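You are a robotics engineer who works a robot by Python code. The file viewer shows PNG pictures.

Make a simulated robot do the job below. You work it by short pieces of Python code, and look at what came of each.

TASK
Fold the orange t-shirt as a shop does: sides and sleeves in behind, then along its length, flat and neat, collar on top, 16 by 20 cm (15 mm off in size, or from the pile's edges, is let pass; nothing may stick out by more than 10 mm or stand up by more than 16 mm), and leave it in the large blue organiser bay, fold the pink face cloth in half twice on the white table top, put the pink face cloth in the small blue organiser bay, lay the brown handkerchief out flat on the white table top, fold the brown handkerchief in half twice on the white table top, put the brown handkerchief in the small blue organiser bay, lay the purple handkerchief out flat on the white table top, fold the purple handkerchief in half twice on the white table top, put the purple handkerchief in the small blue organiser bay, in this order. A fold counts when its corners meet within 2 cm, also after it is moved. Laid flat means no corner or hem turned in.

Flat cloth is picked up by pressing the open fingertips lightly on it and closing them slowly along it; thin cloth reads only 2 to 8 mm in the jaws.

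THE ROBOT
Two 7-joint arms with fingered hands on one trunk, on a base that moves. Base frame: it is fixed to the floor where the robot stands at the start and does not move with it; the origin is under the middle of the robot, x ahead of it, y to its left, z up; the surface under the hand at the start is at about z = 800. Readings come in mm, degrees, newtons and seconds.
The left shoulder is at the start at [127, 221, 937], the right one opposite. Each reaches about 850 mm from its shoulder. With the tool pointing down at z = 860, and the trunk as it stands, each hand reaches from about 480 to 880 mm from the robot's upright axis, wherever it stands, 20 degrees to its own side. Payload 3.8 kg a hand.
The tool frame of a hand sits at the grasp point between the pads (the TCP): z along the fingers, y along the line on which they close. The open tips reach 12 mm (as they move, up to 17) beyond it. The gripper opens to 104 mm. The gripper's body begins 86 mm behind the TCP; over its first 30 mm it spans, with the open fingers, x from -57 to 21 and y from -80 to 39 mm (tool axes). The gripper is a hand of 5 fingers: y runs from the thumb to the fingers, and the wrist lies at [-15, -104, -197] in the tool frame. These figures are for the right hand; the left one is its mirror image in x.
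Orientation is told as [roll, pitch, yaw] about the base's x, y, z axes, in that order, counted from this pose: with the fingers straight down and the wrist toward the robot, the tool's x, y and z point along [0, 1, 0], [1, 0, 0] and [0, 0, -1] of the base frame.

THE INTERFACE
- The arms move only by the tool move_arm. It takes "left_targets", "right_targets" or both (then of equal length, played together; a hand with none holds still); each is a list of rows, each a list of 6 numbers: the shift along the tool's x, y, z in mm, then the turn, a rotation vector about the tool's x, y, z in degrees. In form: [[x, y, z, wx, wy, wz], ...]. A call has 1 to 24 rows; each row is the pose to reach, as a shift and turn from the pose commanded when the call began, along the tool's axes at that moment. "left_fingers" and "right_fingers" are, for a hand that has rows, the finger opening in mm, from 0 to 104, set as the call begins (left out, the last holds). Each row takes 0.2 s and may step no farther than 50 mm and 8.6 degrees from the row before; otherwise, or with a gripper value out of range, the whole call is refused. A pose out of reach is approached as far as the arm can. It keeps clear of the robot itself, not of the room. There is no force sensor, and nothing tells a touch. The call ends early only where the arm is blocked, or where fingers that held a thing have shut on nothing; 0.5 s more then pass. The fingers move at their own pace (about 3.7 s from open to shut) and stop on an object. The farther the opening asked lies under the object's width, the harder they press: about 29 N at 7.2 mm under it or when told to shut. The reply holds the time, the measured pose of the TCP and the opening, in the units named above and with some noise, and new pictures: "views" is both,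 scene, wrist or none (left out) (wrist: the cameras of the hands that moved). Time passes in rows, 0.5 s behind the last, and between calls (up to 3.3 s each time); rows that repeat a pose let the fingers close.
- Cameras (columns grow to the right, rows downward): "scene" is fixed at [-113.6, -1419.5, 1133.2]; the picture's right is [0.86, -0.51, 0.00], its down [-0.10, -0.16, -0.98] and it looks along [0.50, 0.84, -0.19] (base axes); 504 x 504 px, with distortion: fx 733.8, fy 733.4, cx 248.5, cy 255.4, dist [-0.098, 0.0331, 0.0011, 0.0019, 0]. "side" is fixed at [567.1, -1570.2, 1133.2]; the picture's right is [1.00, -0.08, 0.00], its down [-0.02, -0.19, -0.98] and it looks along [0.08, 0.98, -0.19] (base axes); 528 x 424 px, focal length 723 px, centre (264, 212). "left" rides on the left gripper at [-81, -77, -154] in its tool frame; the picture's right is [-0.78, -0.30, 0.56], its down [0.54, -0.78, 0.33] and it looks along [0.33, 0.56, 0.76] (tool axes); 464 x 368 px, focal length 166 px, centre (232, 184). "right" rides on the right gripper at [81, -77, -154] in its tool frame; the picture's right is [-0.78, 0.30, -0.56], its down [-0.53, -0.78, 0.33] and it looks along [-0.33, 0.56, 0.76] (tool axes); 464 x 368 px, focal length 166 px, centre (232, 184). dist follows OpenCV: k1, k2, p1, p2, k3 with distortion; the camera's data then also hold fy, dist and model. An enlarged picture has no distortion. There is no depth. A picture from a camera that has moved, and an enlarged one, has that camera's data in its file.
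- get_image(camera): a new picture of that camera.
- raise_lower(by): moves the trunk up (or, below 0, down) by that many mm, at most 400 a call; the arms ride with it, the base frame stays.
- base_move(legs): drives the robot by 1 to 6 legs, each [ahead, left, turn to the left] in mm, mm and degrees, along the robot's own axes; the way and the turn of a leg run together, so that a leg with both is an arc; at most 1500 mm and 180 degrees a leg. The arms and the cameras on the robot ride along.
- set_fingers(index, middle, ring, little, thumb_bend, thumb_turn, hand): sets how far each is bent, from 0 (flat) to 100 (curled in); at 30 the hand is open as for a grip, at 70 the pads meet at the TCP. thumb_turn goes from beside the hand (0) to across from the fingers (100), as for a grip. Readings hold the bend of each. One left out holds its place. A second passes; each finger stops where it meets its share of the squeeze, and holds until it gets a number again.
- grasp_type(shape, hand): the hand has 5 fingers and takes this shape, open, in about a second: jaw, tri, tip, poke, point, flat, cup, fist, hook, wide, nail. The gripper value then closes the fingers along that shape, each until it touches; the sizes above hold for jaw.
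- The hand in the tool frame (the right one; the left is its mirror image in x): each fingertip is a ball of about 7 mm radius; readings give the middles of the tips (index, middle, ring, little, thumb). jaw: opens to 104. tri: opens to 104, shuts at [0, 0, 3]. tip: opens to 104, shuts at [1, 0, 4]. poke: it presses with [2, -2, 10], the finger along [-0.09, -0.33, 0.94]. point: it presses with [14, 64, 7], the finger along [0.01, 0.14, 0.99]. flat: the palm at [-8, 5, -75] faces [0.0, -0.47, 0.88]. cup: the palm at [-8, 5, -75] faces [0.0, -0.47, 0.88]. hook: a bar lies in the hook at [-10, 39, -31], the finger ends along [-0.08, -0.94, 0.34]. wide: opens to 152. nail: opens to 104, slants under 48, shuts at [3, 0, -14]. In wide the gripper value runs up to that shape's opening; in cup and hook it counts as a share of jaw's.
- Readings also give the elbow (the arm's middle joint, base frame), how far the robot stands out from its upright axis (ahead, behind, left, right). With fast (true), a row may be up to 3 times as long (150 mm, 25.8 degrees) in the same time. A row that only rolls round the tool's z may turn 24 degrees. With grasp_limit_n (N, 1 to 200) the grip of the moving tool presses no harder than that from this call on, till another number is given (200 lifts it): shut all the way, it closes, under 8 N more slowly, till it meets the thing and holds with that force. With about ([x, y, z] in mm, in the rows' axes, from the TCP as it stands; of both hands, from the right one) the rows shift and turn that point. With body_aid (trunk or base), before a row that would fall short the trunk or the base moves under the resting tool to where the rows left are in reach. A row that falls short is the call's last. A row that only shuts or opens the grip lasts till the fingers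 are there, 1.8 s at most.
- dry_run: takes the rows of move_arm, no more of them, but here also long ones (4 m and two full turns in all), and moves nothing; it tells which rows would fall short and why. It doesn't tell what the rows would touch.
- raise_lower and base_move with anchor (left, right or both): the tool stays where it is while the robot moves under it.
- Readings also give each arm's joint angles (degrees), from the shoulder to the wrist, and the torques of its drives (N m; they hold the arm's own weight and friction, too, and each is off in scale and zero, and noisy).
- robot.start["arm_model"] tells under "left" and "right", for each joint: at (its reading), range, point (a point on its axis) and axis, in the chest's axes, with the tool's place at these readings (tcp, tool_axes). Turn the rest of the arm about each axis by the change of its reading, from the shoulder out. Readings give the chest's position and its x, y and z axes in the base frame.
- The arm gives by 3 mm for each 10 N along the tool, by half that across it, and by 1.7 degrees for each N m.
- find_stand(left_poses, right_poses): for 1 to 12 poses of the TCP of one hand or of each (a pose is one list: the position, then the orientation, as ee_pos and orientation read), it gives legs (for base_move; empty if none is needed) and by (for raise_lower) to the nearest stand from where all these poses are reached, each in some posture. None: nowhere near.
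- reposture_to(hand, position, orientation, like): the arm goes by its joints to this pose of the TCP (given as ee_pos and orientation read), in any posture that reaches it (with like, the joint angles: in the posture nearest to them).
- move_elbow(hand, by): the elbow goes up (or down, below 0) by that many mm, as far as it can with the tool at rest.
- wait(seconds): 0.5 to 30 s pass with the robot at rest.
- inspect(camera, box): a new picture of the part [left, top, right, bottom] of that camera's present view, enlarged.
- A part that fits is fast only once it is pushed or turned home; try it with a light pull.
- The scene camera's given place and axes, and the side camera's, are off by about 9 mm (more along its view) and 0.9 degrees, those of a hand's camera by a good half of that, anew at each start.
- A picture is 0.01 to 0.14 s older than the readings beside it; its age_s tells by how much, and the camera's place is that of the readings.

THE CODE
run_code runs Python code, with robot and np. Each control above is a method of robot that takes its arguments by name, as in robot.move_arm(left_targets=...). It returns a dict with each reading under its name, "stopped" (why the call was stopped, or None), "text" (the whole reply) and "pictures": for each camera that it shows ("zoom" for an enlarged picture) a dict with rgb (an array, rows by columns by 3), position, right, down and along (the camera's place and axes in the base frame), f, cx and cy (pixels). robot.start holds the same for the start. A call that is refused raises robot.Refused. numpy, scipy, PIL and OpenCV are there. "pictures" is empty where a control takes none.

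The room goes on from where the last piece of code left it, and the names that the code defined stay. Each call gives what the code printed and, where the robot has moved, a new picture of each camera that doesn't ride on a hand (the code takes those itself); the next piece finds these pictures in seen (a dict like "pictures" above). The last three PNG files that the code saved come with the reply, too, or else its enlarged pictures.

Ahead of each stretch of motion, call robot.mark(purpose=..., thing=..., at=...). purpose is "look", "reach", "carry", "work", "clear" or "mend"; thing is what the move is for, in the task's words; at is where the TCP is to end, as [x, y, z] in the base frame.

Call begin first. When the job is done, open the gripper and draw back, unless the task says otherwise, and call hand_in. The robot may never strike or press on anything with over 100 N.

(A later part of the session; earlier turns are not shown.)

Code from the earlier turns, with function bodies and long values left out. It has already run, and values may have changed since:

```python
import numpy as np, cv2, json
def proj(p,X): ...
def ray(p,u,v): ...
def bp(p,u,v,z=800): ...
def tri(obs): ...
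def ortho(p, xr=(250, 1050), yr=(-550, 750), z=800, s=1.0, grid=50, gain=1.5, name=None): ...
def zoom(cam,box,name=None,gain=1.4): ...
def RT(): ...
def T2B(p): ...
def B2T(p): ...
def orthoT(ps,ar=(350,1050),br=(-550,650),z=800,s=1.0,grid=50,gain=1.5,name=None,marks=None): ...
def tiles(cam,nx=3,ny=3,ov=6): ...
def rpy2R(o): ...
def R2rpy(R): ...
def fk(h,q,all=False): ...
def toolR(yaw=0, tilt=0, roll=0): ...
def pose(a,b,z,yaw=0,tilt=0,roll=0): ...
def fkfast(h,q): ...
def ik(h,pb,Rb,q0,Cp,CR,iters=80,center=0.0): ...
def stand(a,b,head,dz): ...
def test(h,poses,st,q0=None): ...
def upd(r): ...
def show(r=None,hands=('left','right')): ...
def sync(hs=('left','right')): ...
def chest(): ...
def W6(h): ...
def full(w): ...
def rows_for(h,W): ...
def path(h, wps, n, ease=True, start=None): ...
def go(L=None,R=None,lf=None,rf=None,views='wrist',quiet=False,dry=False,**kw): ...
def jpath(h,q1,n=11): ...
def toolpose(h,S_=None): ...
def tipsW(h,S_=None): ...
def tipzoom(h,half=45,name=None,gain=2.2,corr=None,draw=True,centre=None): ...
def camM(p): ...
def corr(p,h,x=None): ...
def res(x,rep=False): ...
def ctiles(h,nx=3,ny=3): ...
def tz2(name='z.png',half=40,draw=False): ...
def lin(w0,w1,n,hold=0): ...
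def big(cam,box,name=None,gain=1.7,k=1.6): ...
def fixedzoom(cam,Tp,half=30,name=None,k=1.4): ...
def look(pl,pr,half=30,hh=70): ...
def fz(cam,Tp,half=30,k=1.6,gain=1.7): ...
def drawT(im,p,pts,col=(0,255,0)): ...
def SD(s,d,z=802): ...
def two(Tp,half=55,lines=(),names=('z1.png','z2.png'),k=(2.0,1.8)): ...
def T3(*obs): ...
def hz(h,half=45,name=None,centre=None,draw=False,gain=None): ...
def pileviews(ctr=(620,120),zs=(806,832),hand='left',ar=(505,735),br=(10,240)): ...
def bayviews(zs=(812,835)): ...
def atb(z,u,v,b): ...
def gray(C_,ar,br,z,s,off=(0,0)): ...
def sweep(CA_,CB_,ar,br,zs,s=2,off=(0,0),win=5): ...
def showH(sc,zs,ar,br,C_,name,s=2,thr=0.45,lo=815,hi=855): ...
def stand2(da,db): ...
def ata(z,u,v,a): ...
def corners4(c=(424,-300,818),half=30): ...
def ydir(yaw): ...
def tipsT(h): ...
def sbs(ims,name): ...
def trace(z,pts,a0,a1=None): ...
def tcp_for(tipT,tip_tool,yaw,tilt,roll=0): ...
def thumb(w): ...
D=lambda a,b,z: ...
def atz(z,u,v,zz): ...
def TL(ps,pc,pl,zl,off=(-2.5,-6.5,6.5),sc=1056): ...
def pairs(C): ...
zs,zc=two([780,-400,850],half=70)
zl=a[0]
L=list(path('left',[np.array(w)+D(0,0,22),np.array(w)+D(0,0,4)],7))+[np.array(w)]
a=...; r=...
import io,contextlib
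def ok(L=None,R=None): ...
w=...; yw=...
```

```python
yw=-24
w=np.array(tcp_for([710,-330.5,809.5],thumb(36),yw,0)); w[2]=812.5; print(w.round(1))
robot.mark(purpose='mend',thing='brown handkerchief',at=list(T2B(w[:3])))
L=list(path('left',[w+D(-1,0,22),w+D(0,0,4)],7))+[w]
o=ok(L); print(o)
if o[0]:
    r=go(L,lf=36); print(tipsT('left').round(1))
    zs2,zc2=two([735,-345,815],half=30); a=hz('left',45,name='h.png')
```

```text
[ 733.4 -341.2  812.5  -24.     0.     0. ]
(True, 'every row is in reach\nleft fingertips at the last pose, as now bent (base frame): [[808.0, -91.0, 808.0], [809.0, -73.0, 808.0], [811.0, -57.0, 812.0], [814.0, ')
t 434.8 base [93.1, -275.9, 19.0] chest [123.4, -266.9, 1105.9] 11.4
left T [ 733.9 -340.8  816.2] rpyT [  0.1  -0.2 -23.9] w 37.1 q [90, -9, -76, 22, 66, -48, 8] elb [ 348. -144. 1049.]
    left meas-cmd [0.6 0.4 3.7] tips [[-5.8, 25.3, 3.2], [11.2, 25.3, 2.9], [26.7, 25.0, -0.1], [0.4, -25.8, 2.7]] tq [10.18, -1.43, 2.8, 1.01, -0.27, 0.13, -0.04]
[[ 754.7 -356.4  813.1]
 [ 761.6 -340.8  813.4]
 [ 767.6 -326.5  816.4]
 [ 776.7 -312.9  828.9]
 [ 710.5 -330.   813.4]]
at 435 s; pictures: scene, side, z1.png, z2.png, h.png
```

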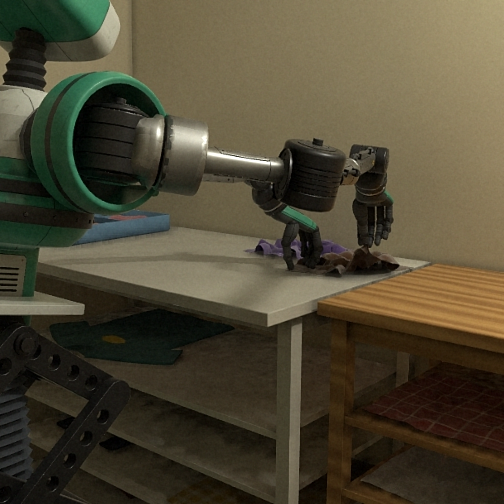

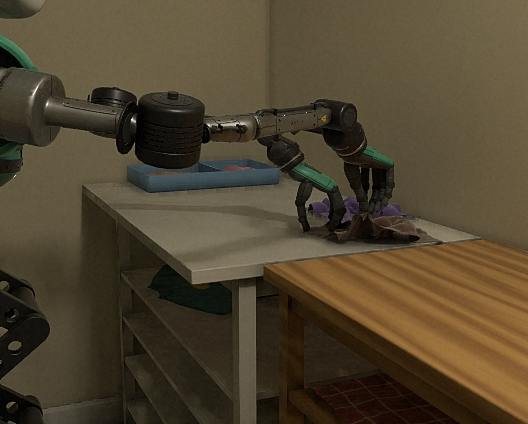

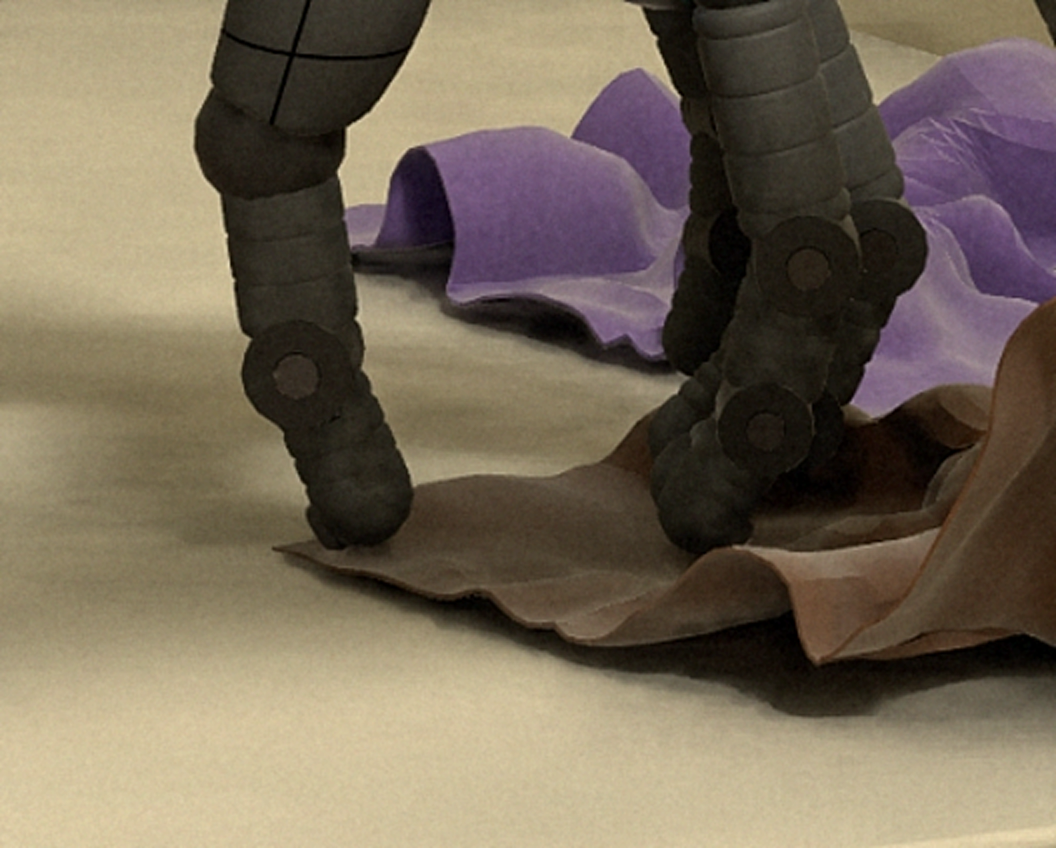

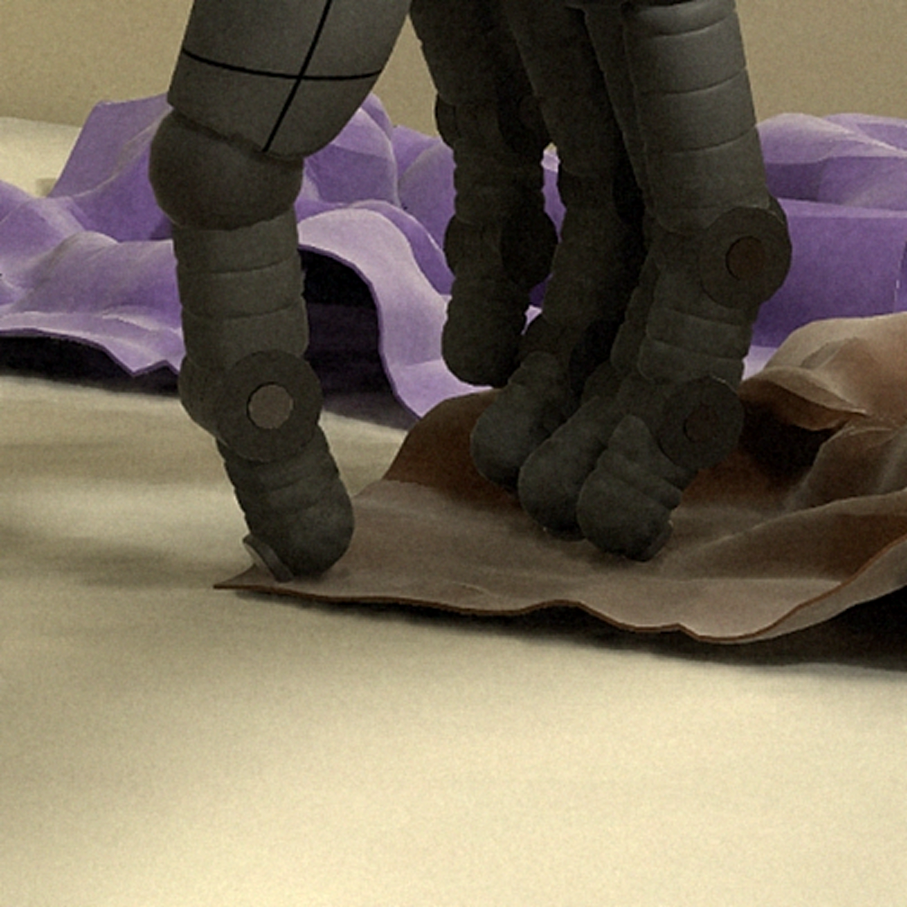

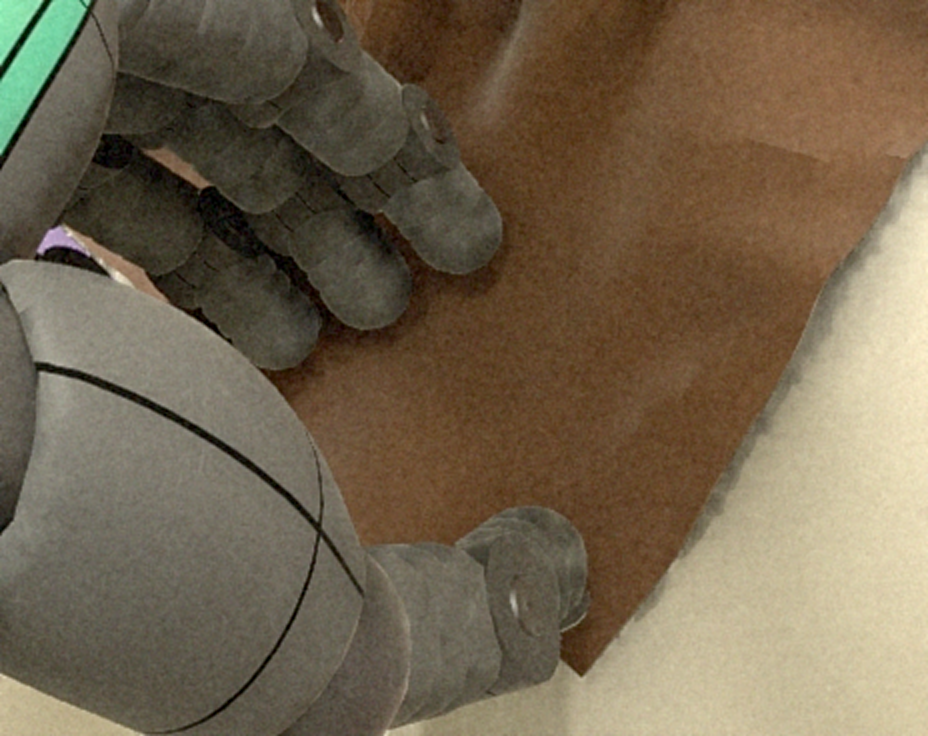

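```python
w=W6('left'); w1=w.copy(); w1[2]=813.2; w1-=2*ydir(-24)
r=go(lin(w,w1,5,3),lf=0); print(tipsT('left').round(1))
zs2,zc2=two([735,-345,815],half=30); a=hz('left',45,name='h.png')
```

```text
t 438.8 base [93.1, -276.0, 19.0] chest [123.8, -266.9, 1105.8] 11.4
left T [ 733.3 -340.5  815.9] rpyT [  0.1  -0.3 -23.9] w 0.0 q [90, -8, -77, 24, 66, -49, 10] elb [ 349. -138. 1047.]
    left meas-cmd [ 1.8 -0.1  2.7] tips [[-5.9, 1.9, 3.7], [12.4, -1.6, 2.8], [27.9, -0.2, 0.0], [2.3, 1.9, 0.2]] tq [10.48, -1.43, 3.18, 1.04, 0.07, 0.1, -0.01]
[[ 732.7 -346.7  812.2]
 [ 736.9 -328.5  813.1]
 [ 744.4 -314.9  815.9]
 [ 752.3 -301.2  828.1]
 [ 736.  -339.2  815.7]]
at 439 s; pictures: scene, side, z1.png, z2.png, h.png
```

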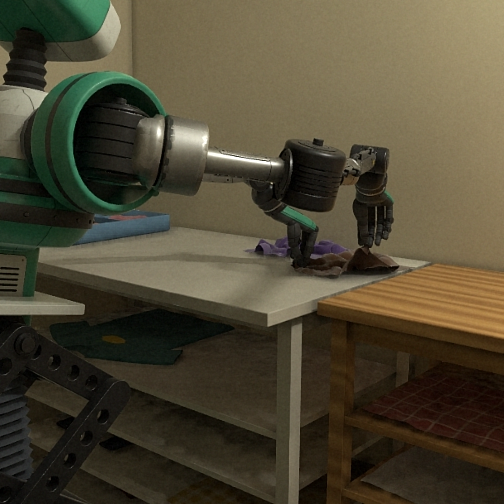

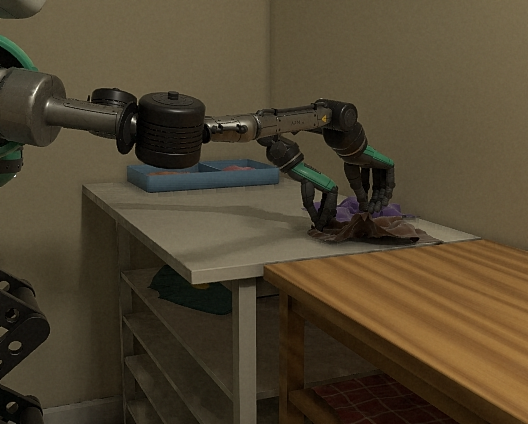

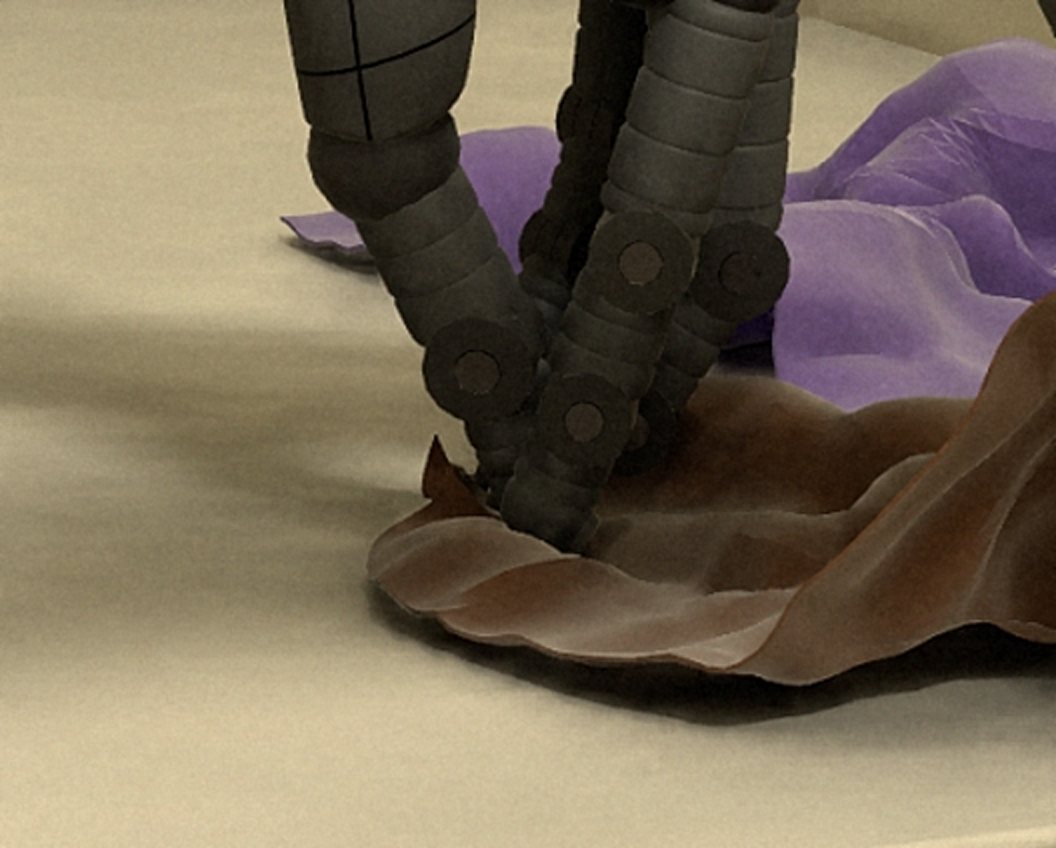

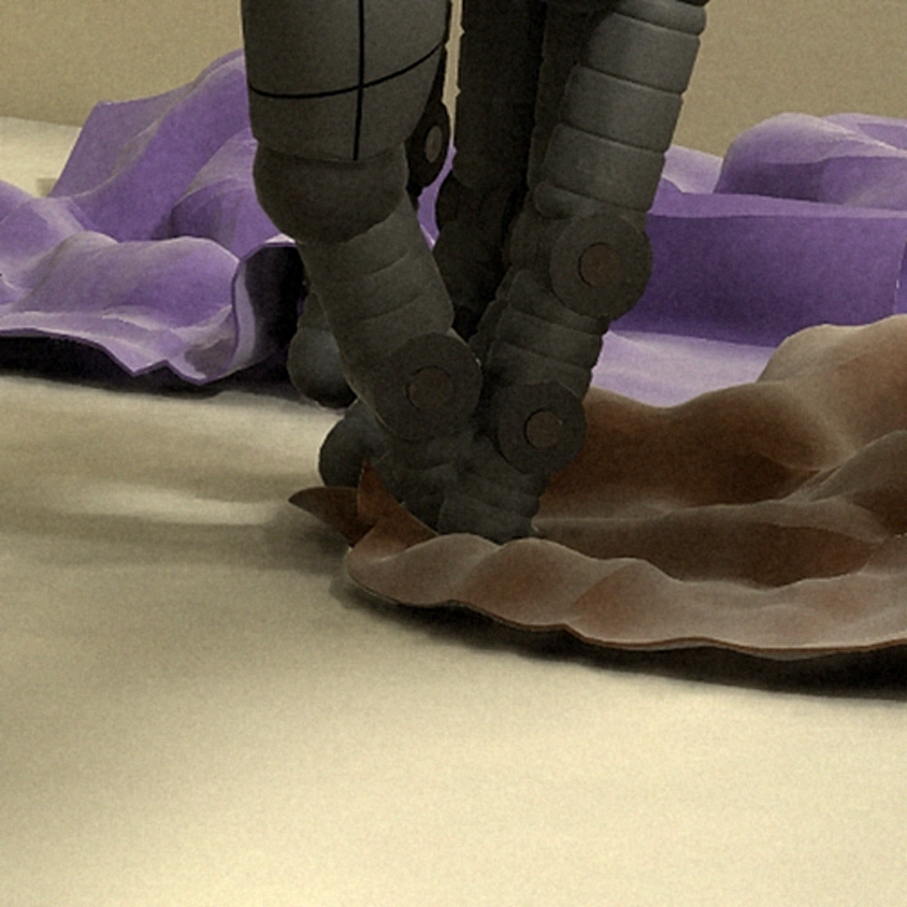

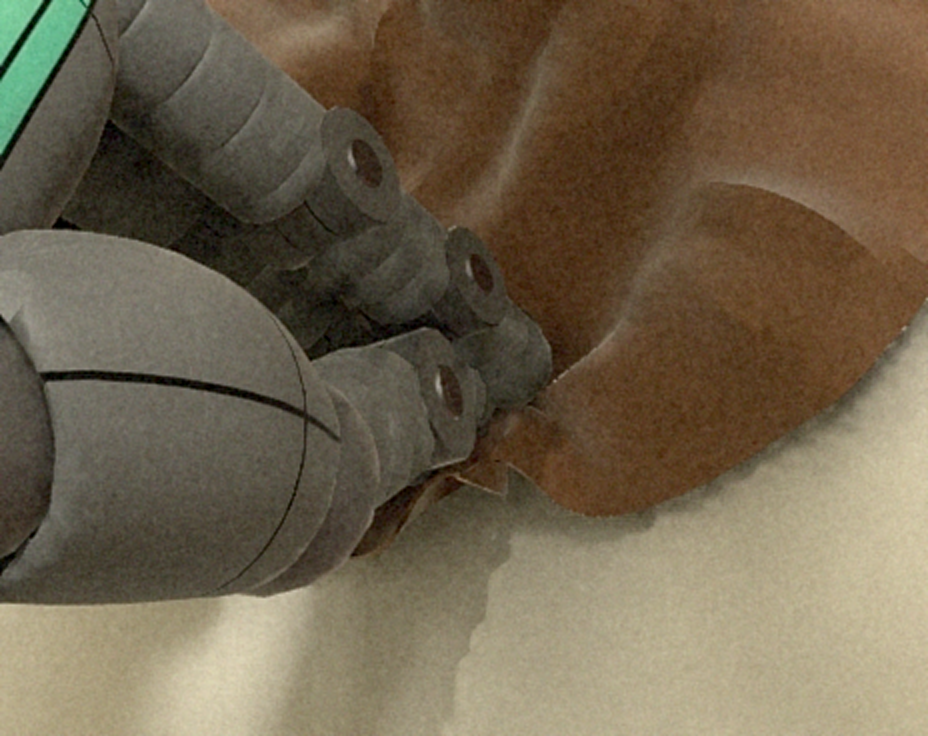

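```python
robot.mark(purpose='work',thing='brown handkerchief',at=list(T2B([735,-335,880])))
w=W6('left')
L=path('left',[[w[0]-1,w[1],832,-24,2,0],[736,-333,880,-24,8,0]],6)
r=go(L)
zs,zc=two([760,-400,850],half=55)
a=hz('left',50,gain=2.4,name='h.png')
```

```text
t 440.5 base [93.1, -276.0, 19.0] chest [124.8, -266.7, 1104.6] 11.5
left T [ 736.8 -332.1  879.3] rpyT [ -0.   -7.9 -23.8] w 0.0 q [93, 6, -80, 49, 61, -49, 24] elb [ 360.  -68. 1059.]
    left meas-cmd [ 0.8  0.9 -0.7] tips [[-7.6, 5.3, 5.2], [12.2, 1.3, 3.5], [28.2, 3.6, -0.7], [0.6, -0.9, 0.9]] tq [13.04, -0.92, 7.68, 0.9, -0.22, 0.56, 0.0]
at 440 s; pictures: scene, side, z1.png, z2.png, h.png
```

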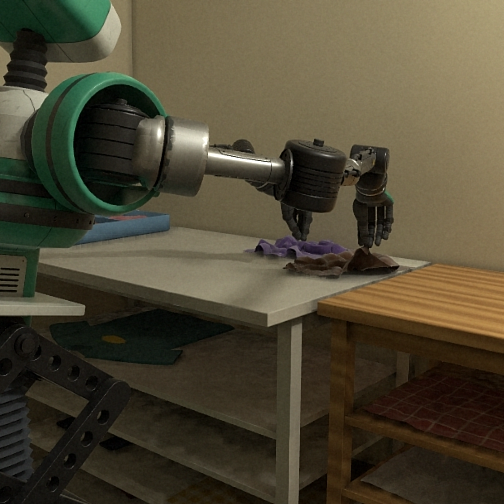

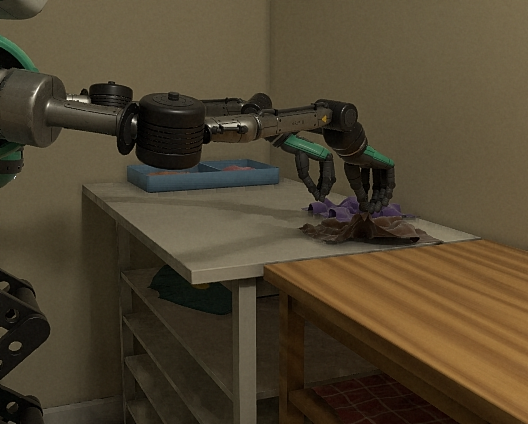

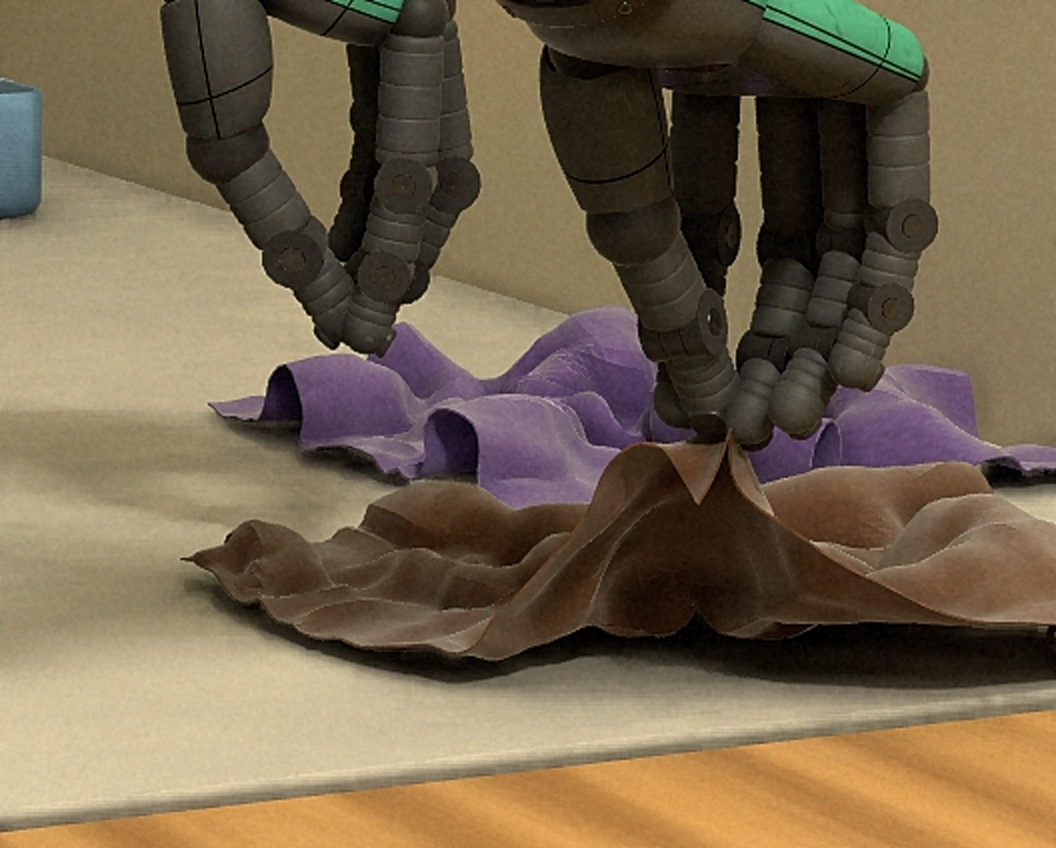

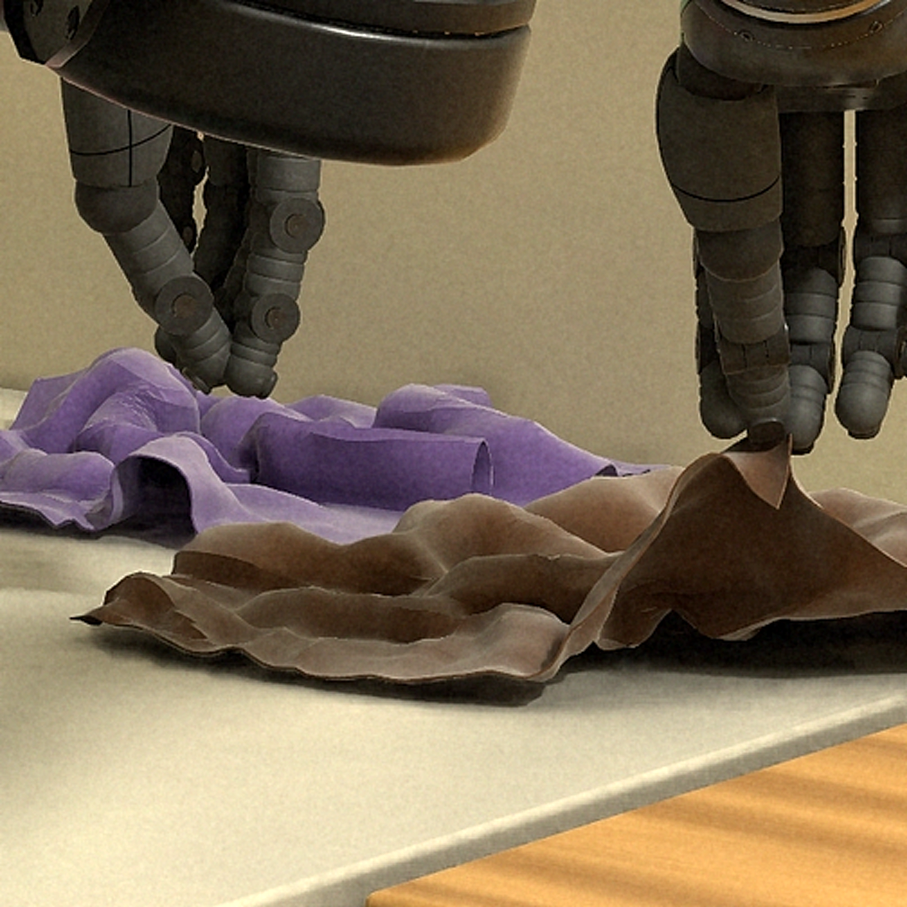

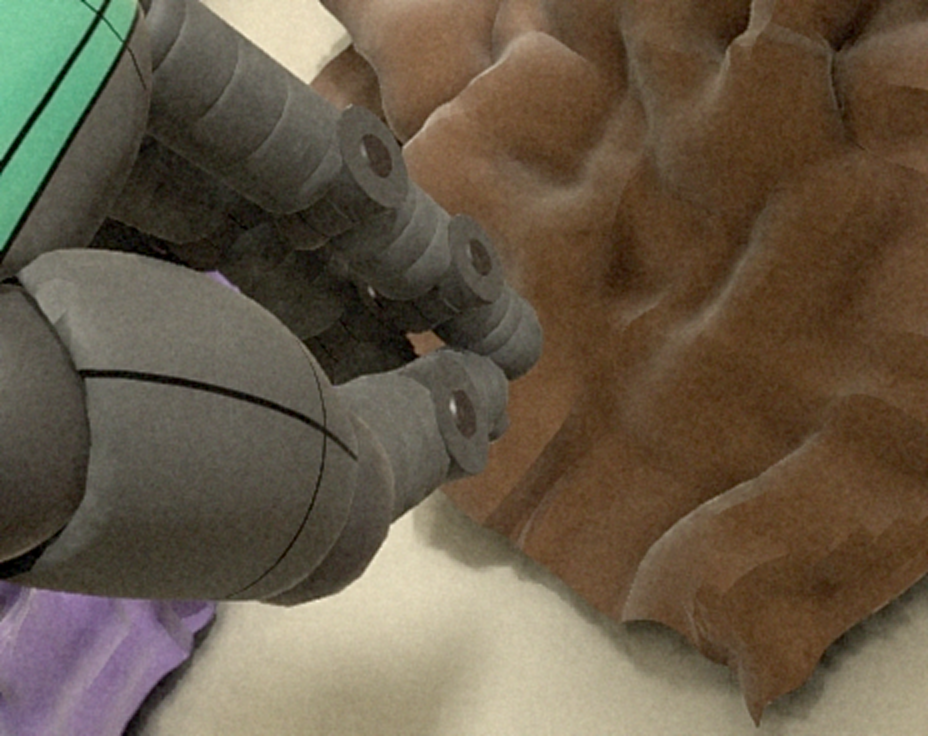

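```python
tl=ctiles('left')
orthoT(tl,(660,800),(-420,-280),z=815,s=6.5,grid=10,gain=2.6,name='o.png')
zs,zc=two([715,-340,812],half=24)
```

```text
at 440 s; pictures: o.png, z1.png, z2.png
```

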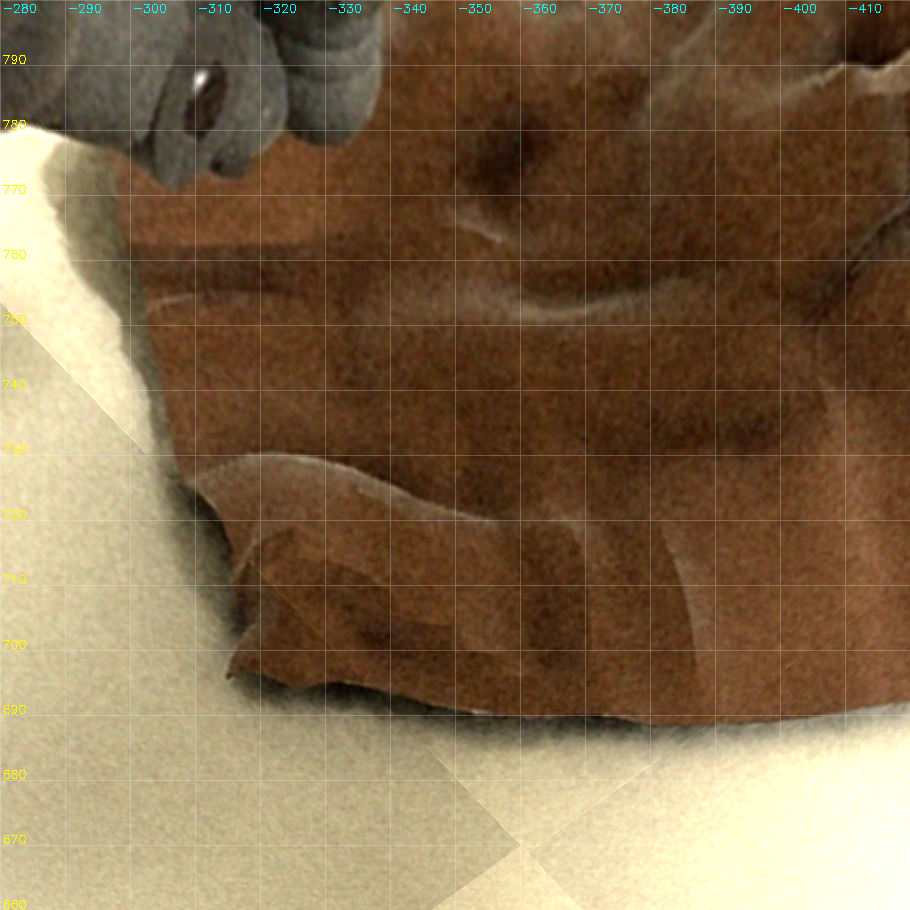

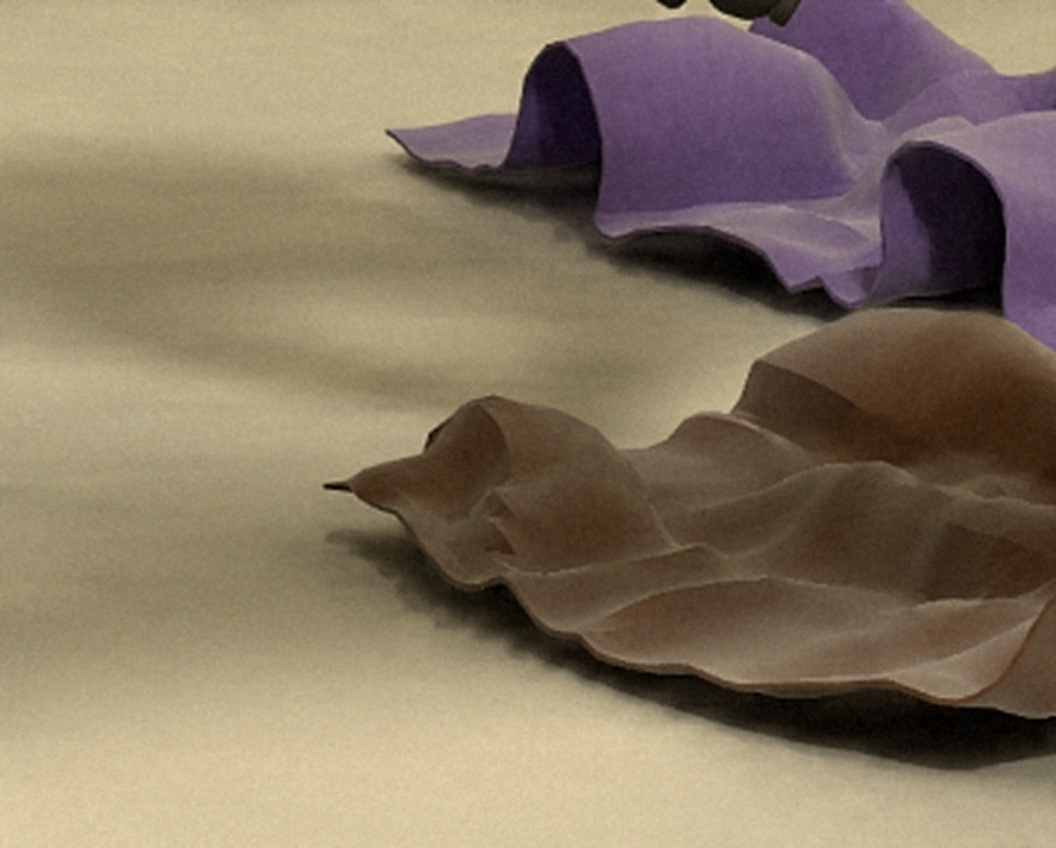

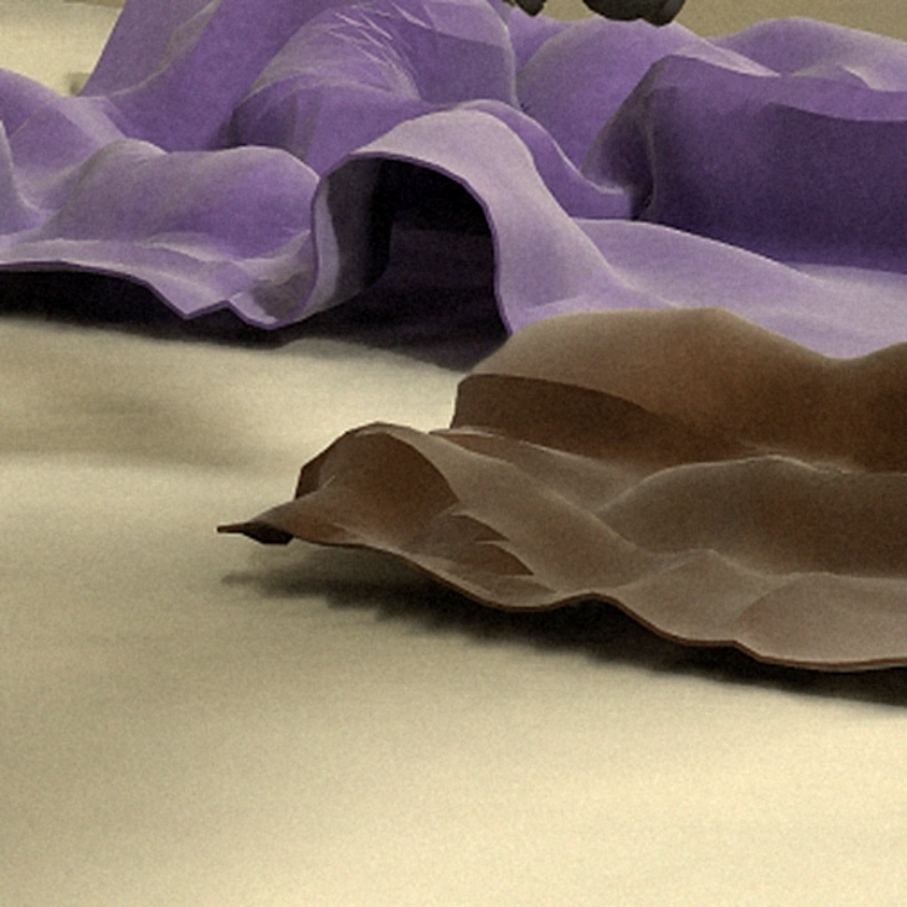

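```python
yw=-14
w=np.array(tcp_for([700,-325,809.5],thumb(28),yw,0)); w[2]=815.5; print(w.round(1))
robot.mark(purpose='mend',thing='brown handkerchief',at=list(T2B(w[:3])))
L=list(path('left',[w+D(0,0,26),w+D(0,0,3)],7))+[w]
o=ok(L); print(o[0])
if o[0]:
    r=go(L,lf=28); print(tipsT('left').round(1))
    zs,zc=two([720,-335,815],half=24); a=hz('left',40,name='h.png')
```

```text
[ 721.  -330.5  815.5  -14.     0.     0. ]
True
t 442.6 base [93.1, -276.0, 19.0] chest [124.5, -267.0, 1104.6] 11.5
left T [ 721.6 -330.2  816.6] rpyT [  0.   -0.3 -14.1] w 28.0 q [90, 0, -82, 41, 57, -54, 33] elb [ 356.  -99. 1042.]
    left meas-cmd [0.6 0.3 1.1] tips [[-5.7, 20.0, 3.2], [11.1, 21.1, 4.1], [27.9, 21.6, 0.0], [0.2, -22.1, 3.5]] tq [11.23, -0.68, 5.05, 0.87, -0.34, 0.1, 0.02]
[[ 739.6 -340.6  813.5]
 [ 744.8 -324.6  812.6]
 [ 749.3 -308.4  816.7]
 [ 754.3 -295.7  829.1]
 [ 700.2 -324.6  813. ]]
at 443 s; pictures: scene, side, z1.png, z2.png, h.png
```

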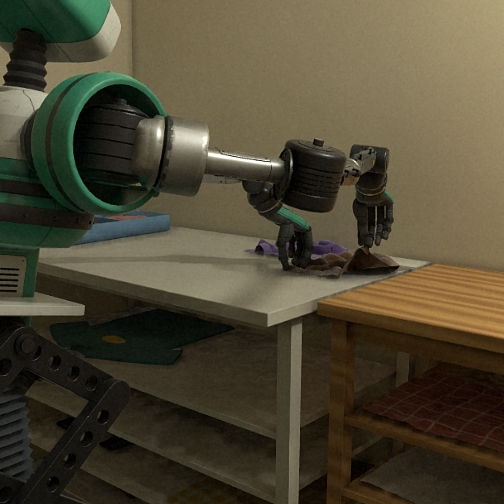

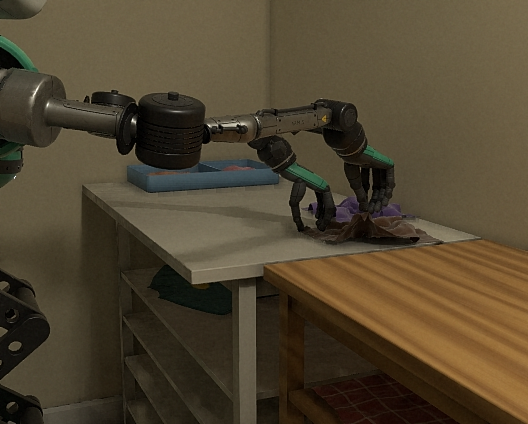

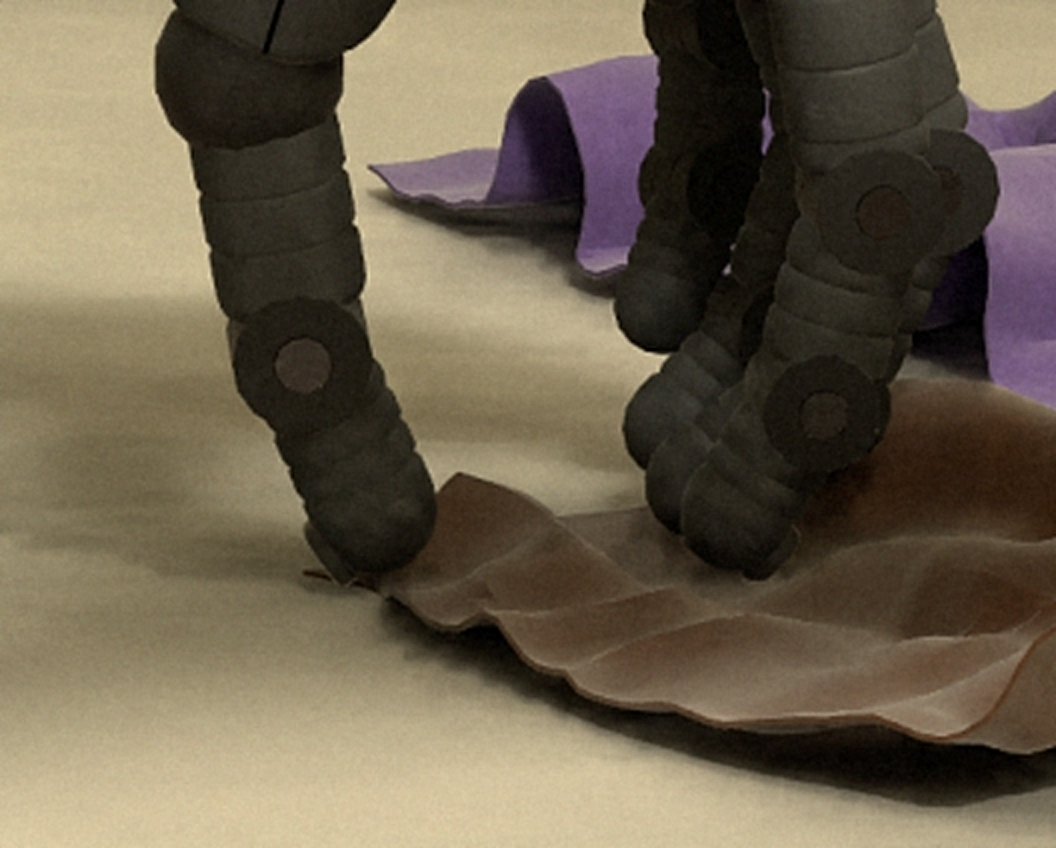

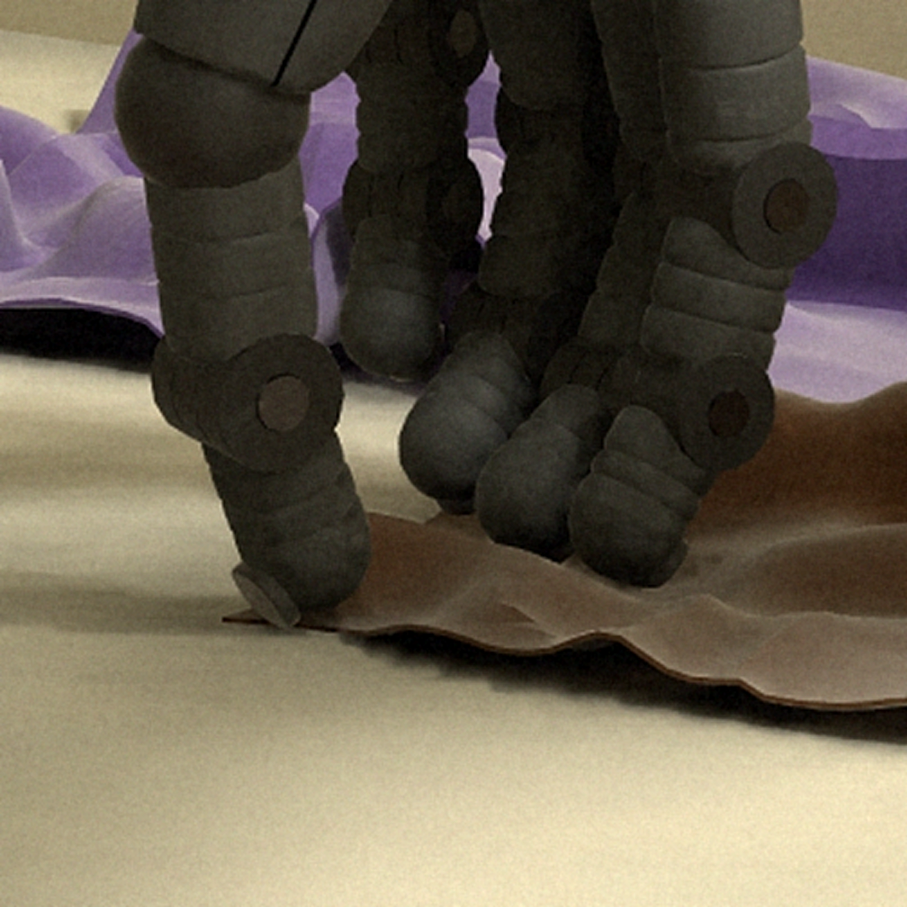

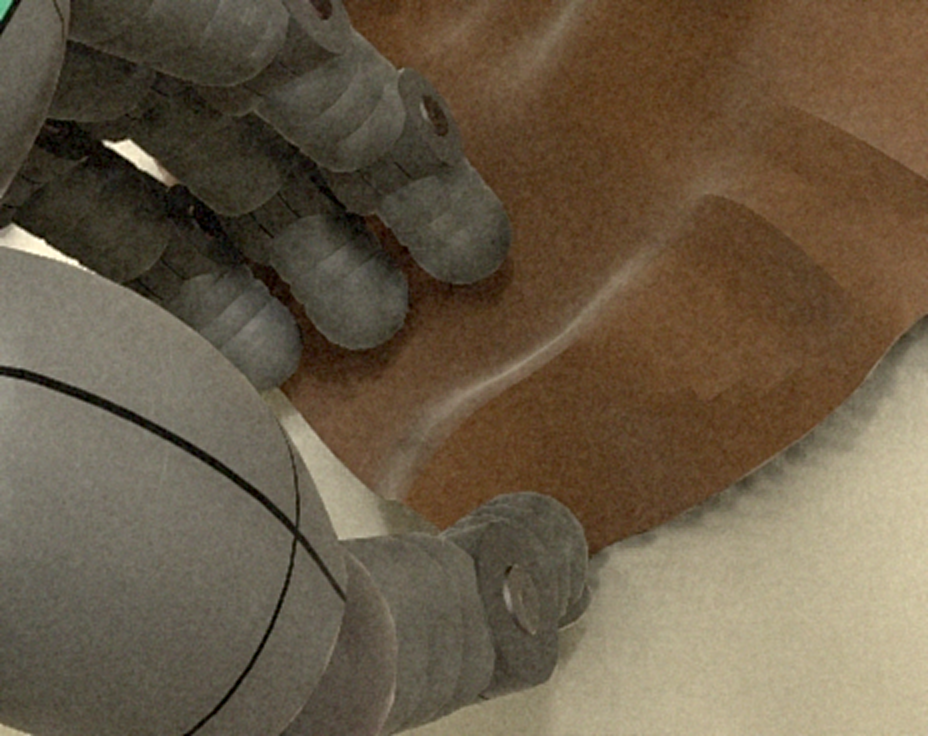

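```python
w=W6('left'); w1=w.copy(); w1[2]=815.0
r=go(lin(w,w1,3,0),lf=9); print(tipsT('left').round(1))
zs,zc=two([720,-335,815],half=24); a=hz('left',40,name='h.png')
```

```text
t 444.3 base [93.1, -275.9, 19.0] chest [124.5, -266.9, 1104.6] 11.5
left T [ 721.8 -329.7  815.9] rpyT [  0.   -0.3 -14.1] w 4.6 q [90, 0, -82, 41, 57, -54, 33] elb [ 355.  -99. 1041.]
    left meas-cmd [0.8 0.8 0.9] tips [[-6.4, 7.4, 2.9], [10.5, 7.9, 3.7], [28.2, 4.5, 1.2], [0.0, -6.4, 1.2]] tq [11.28, -1.3, 5.15, 0.7, -0.29, 0.26, 0.01]
[[ 727.4 -337.8  813. ]
 [ 732.  -321.5  812.2]
 [ 733.  -303.5  814.7]
 [ 737.8 -288.9  827.9]
 [ 715.6 -328.2  814.7]]
at 444 s; pictures: scene, side, z1.png, z2.png, h.png
```

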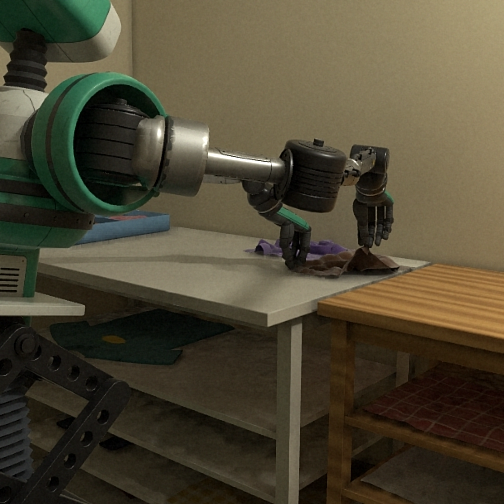

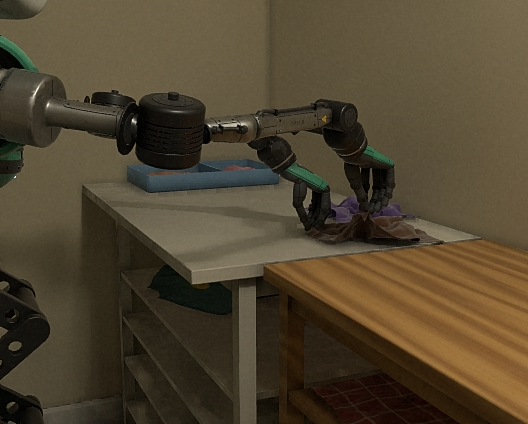

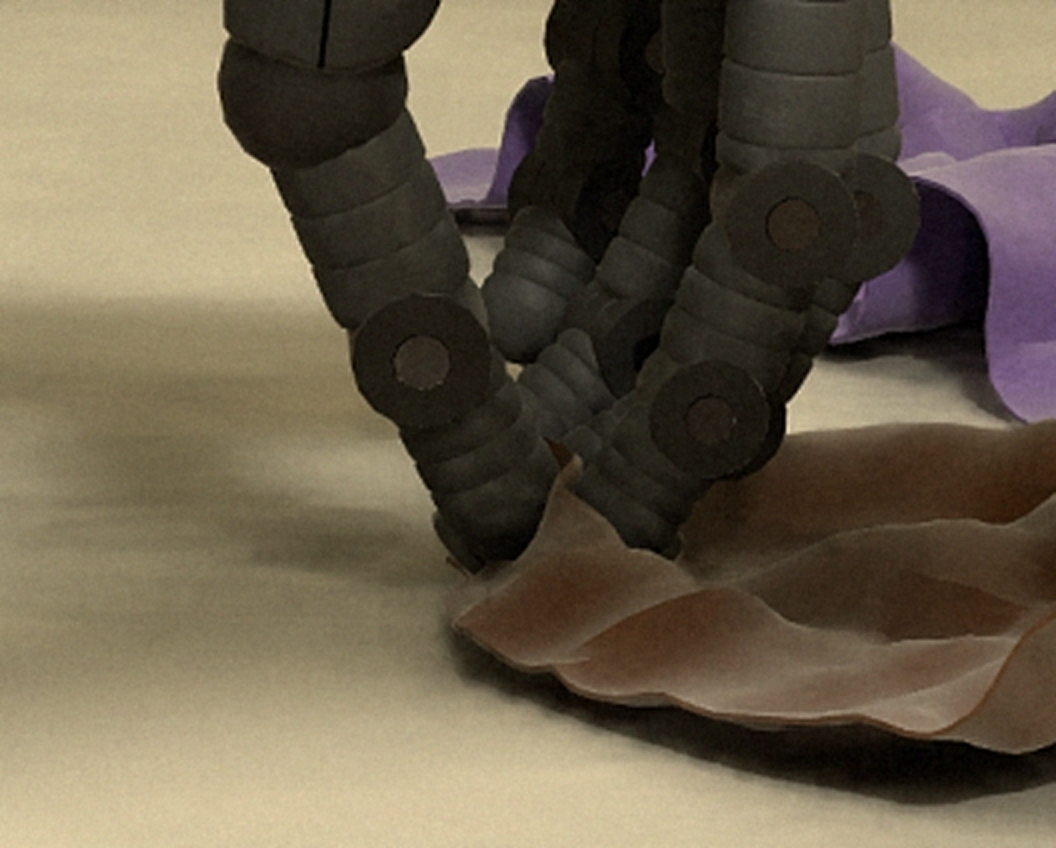

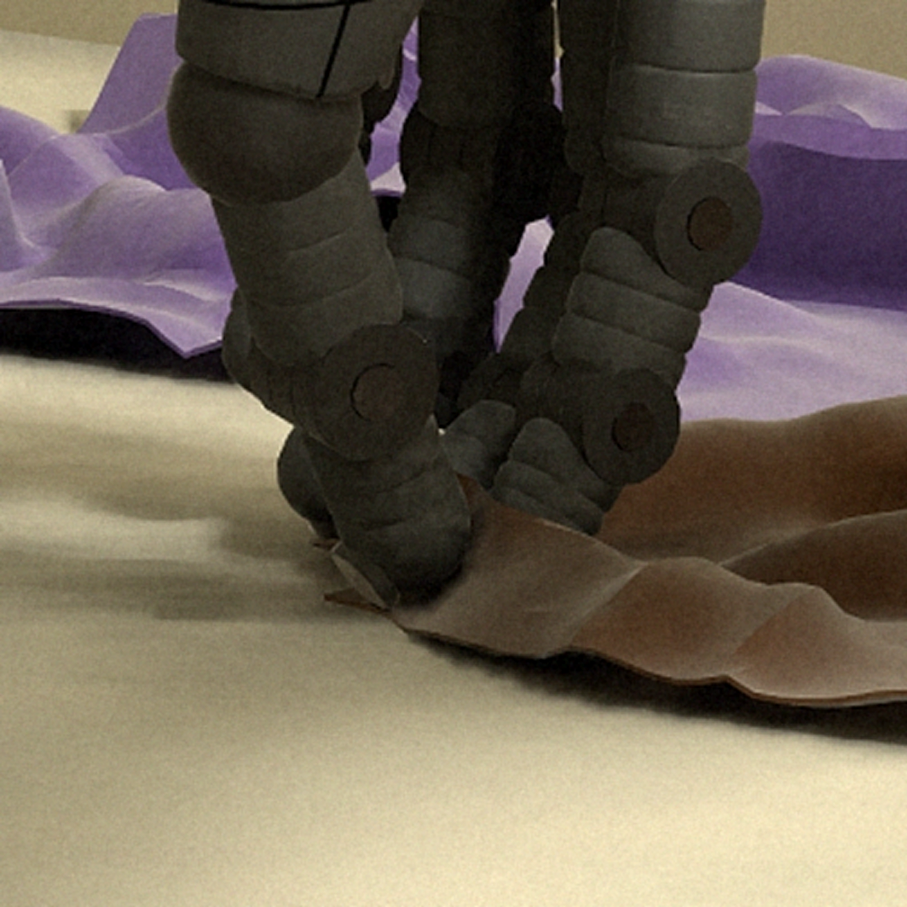

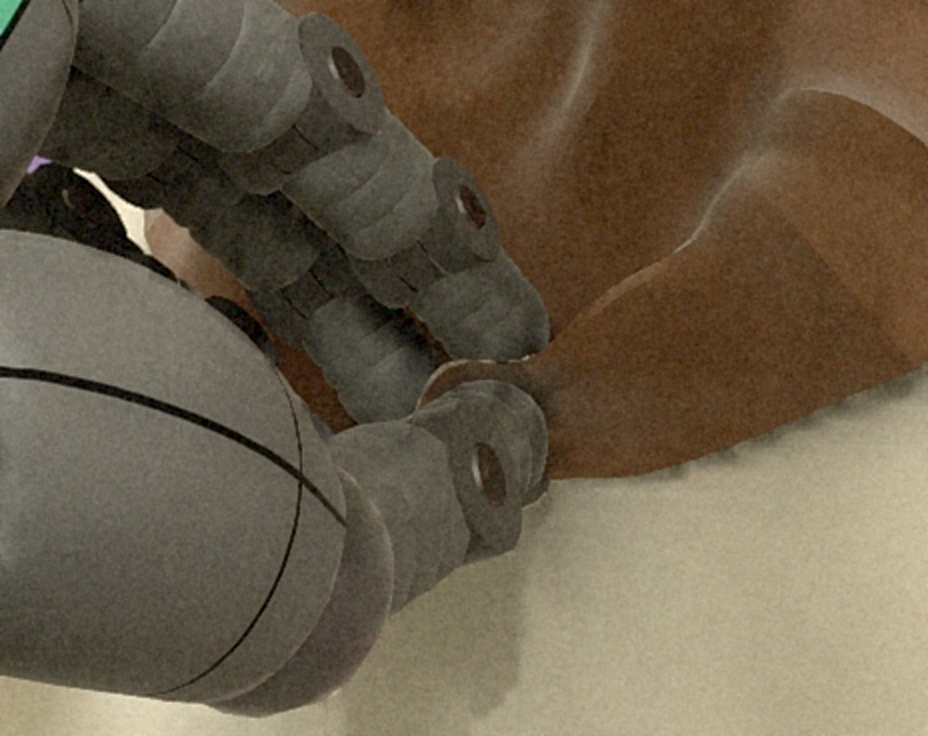

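```python
w=W6('left'); w1=w.copy(); w1[2]=816.0
r=go(lin(w,w1,2,1),lf=0,grasp_limit_n=12); print(tipsT('left').round(1))
zs,zc=two([720,-335,815],half=24); a=hz('left',40,name='h.png')
```

```text
t 445.5 base [93.1, -275.9, 19.0] chest [124.5, -266.9, 1104.6] 11.5
left T [ 721.3 -329.   816.6] rpyT [  0.   -0.3 -14. ] w 1.9 q [90, 0, -82, 41, 57, -54, 34] elb [ 356.  -98. 1042.]
    left meas-cmd [0.3 1.6 0.6] tips [[-7.6, 7.1, 3.1], [11.0, 5.0, 2.0], [28.8, 2.4, 1.0], [-1.0, -6.2, 2.1]] tq [11.94, -0.95, 5.59, 0.9, -0.18, 0.35, -0.01]
[[ 726.4 -338.1  813.5]
 [ 728.8 -319.5  814.6]
 [ 730.6 -301.6  815.6]
 [ 734.6 -288.2  829.1]
 [ 715.1 -328.4  814.5]]
at 446 s; pictures: scene, side, z1.png, z2.png, h.png
```

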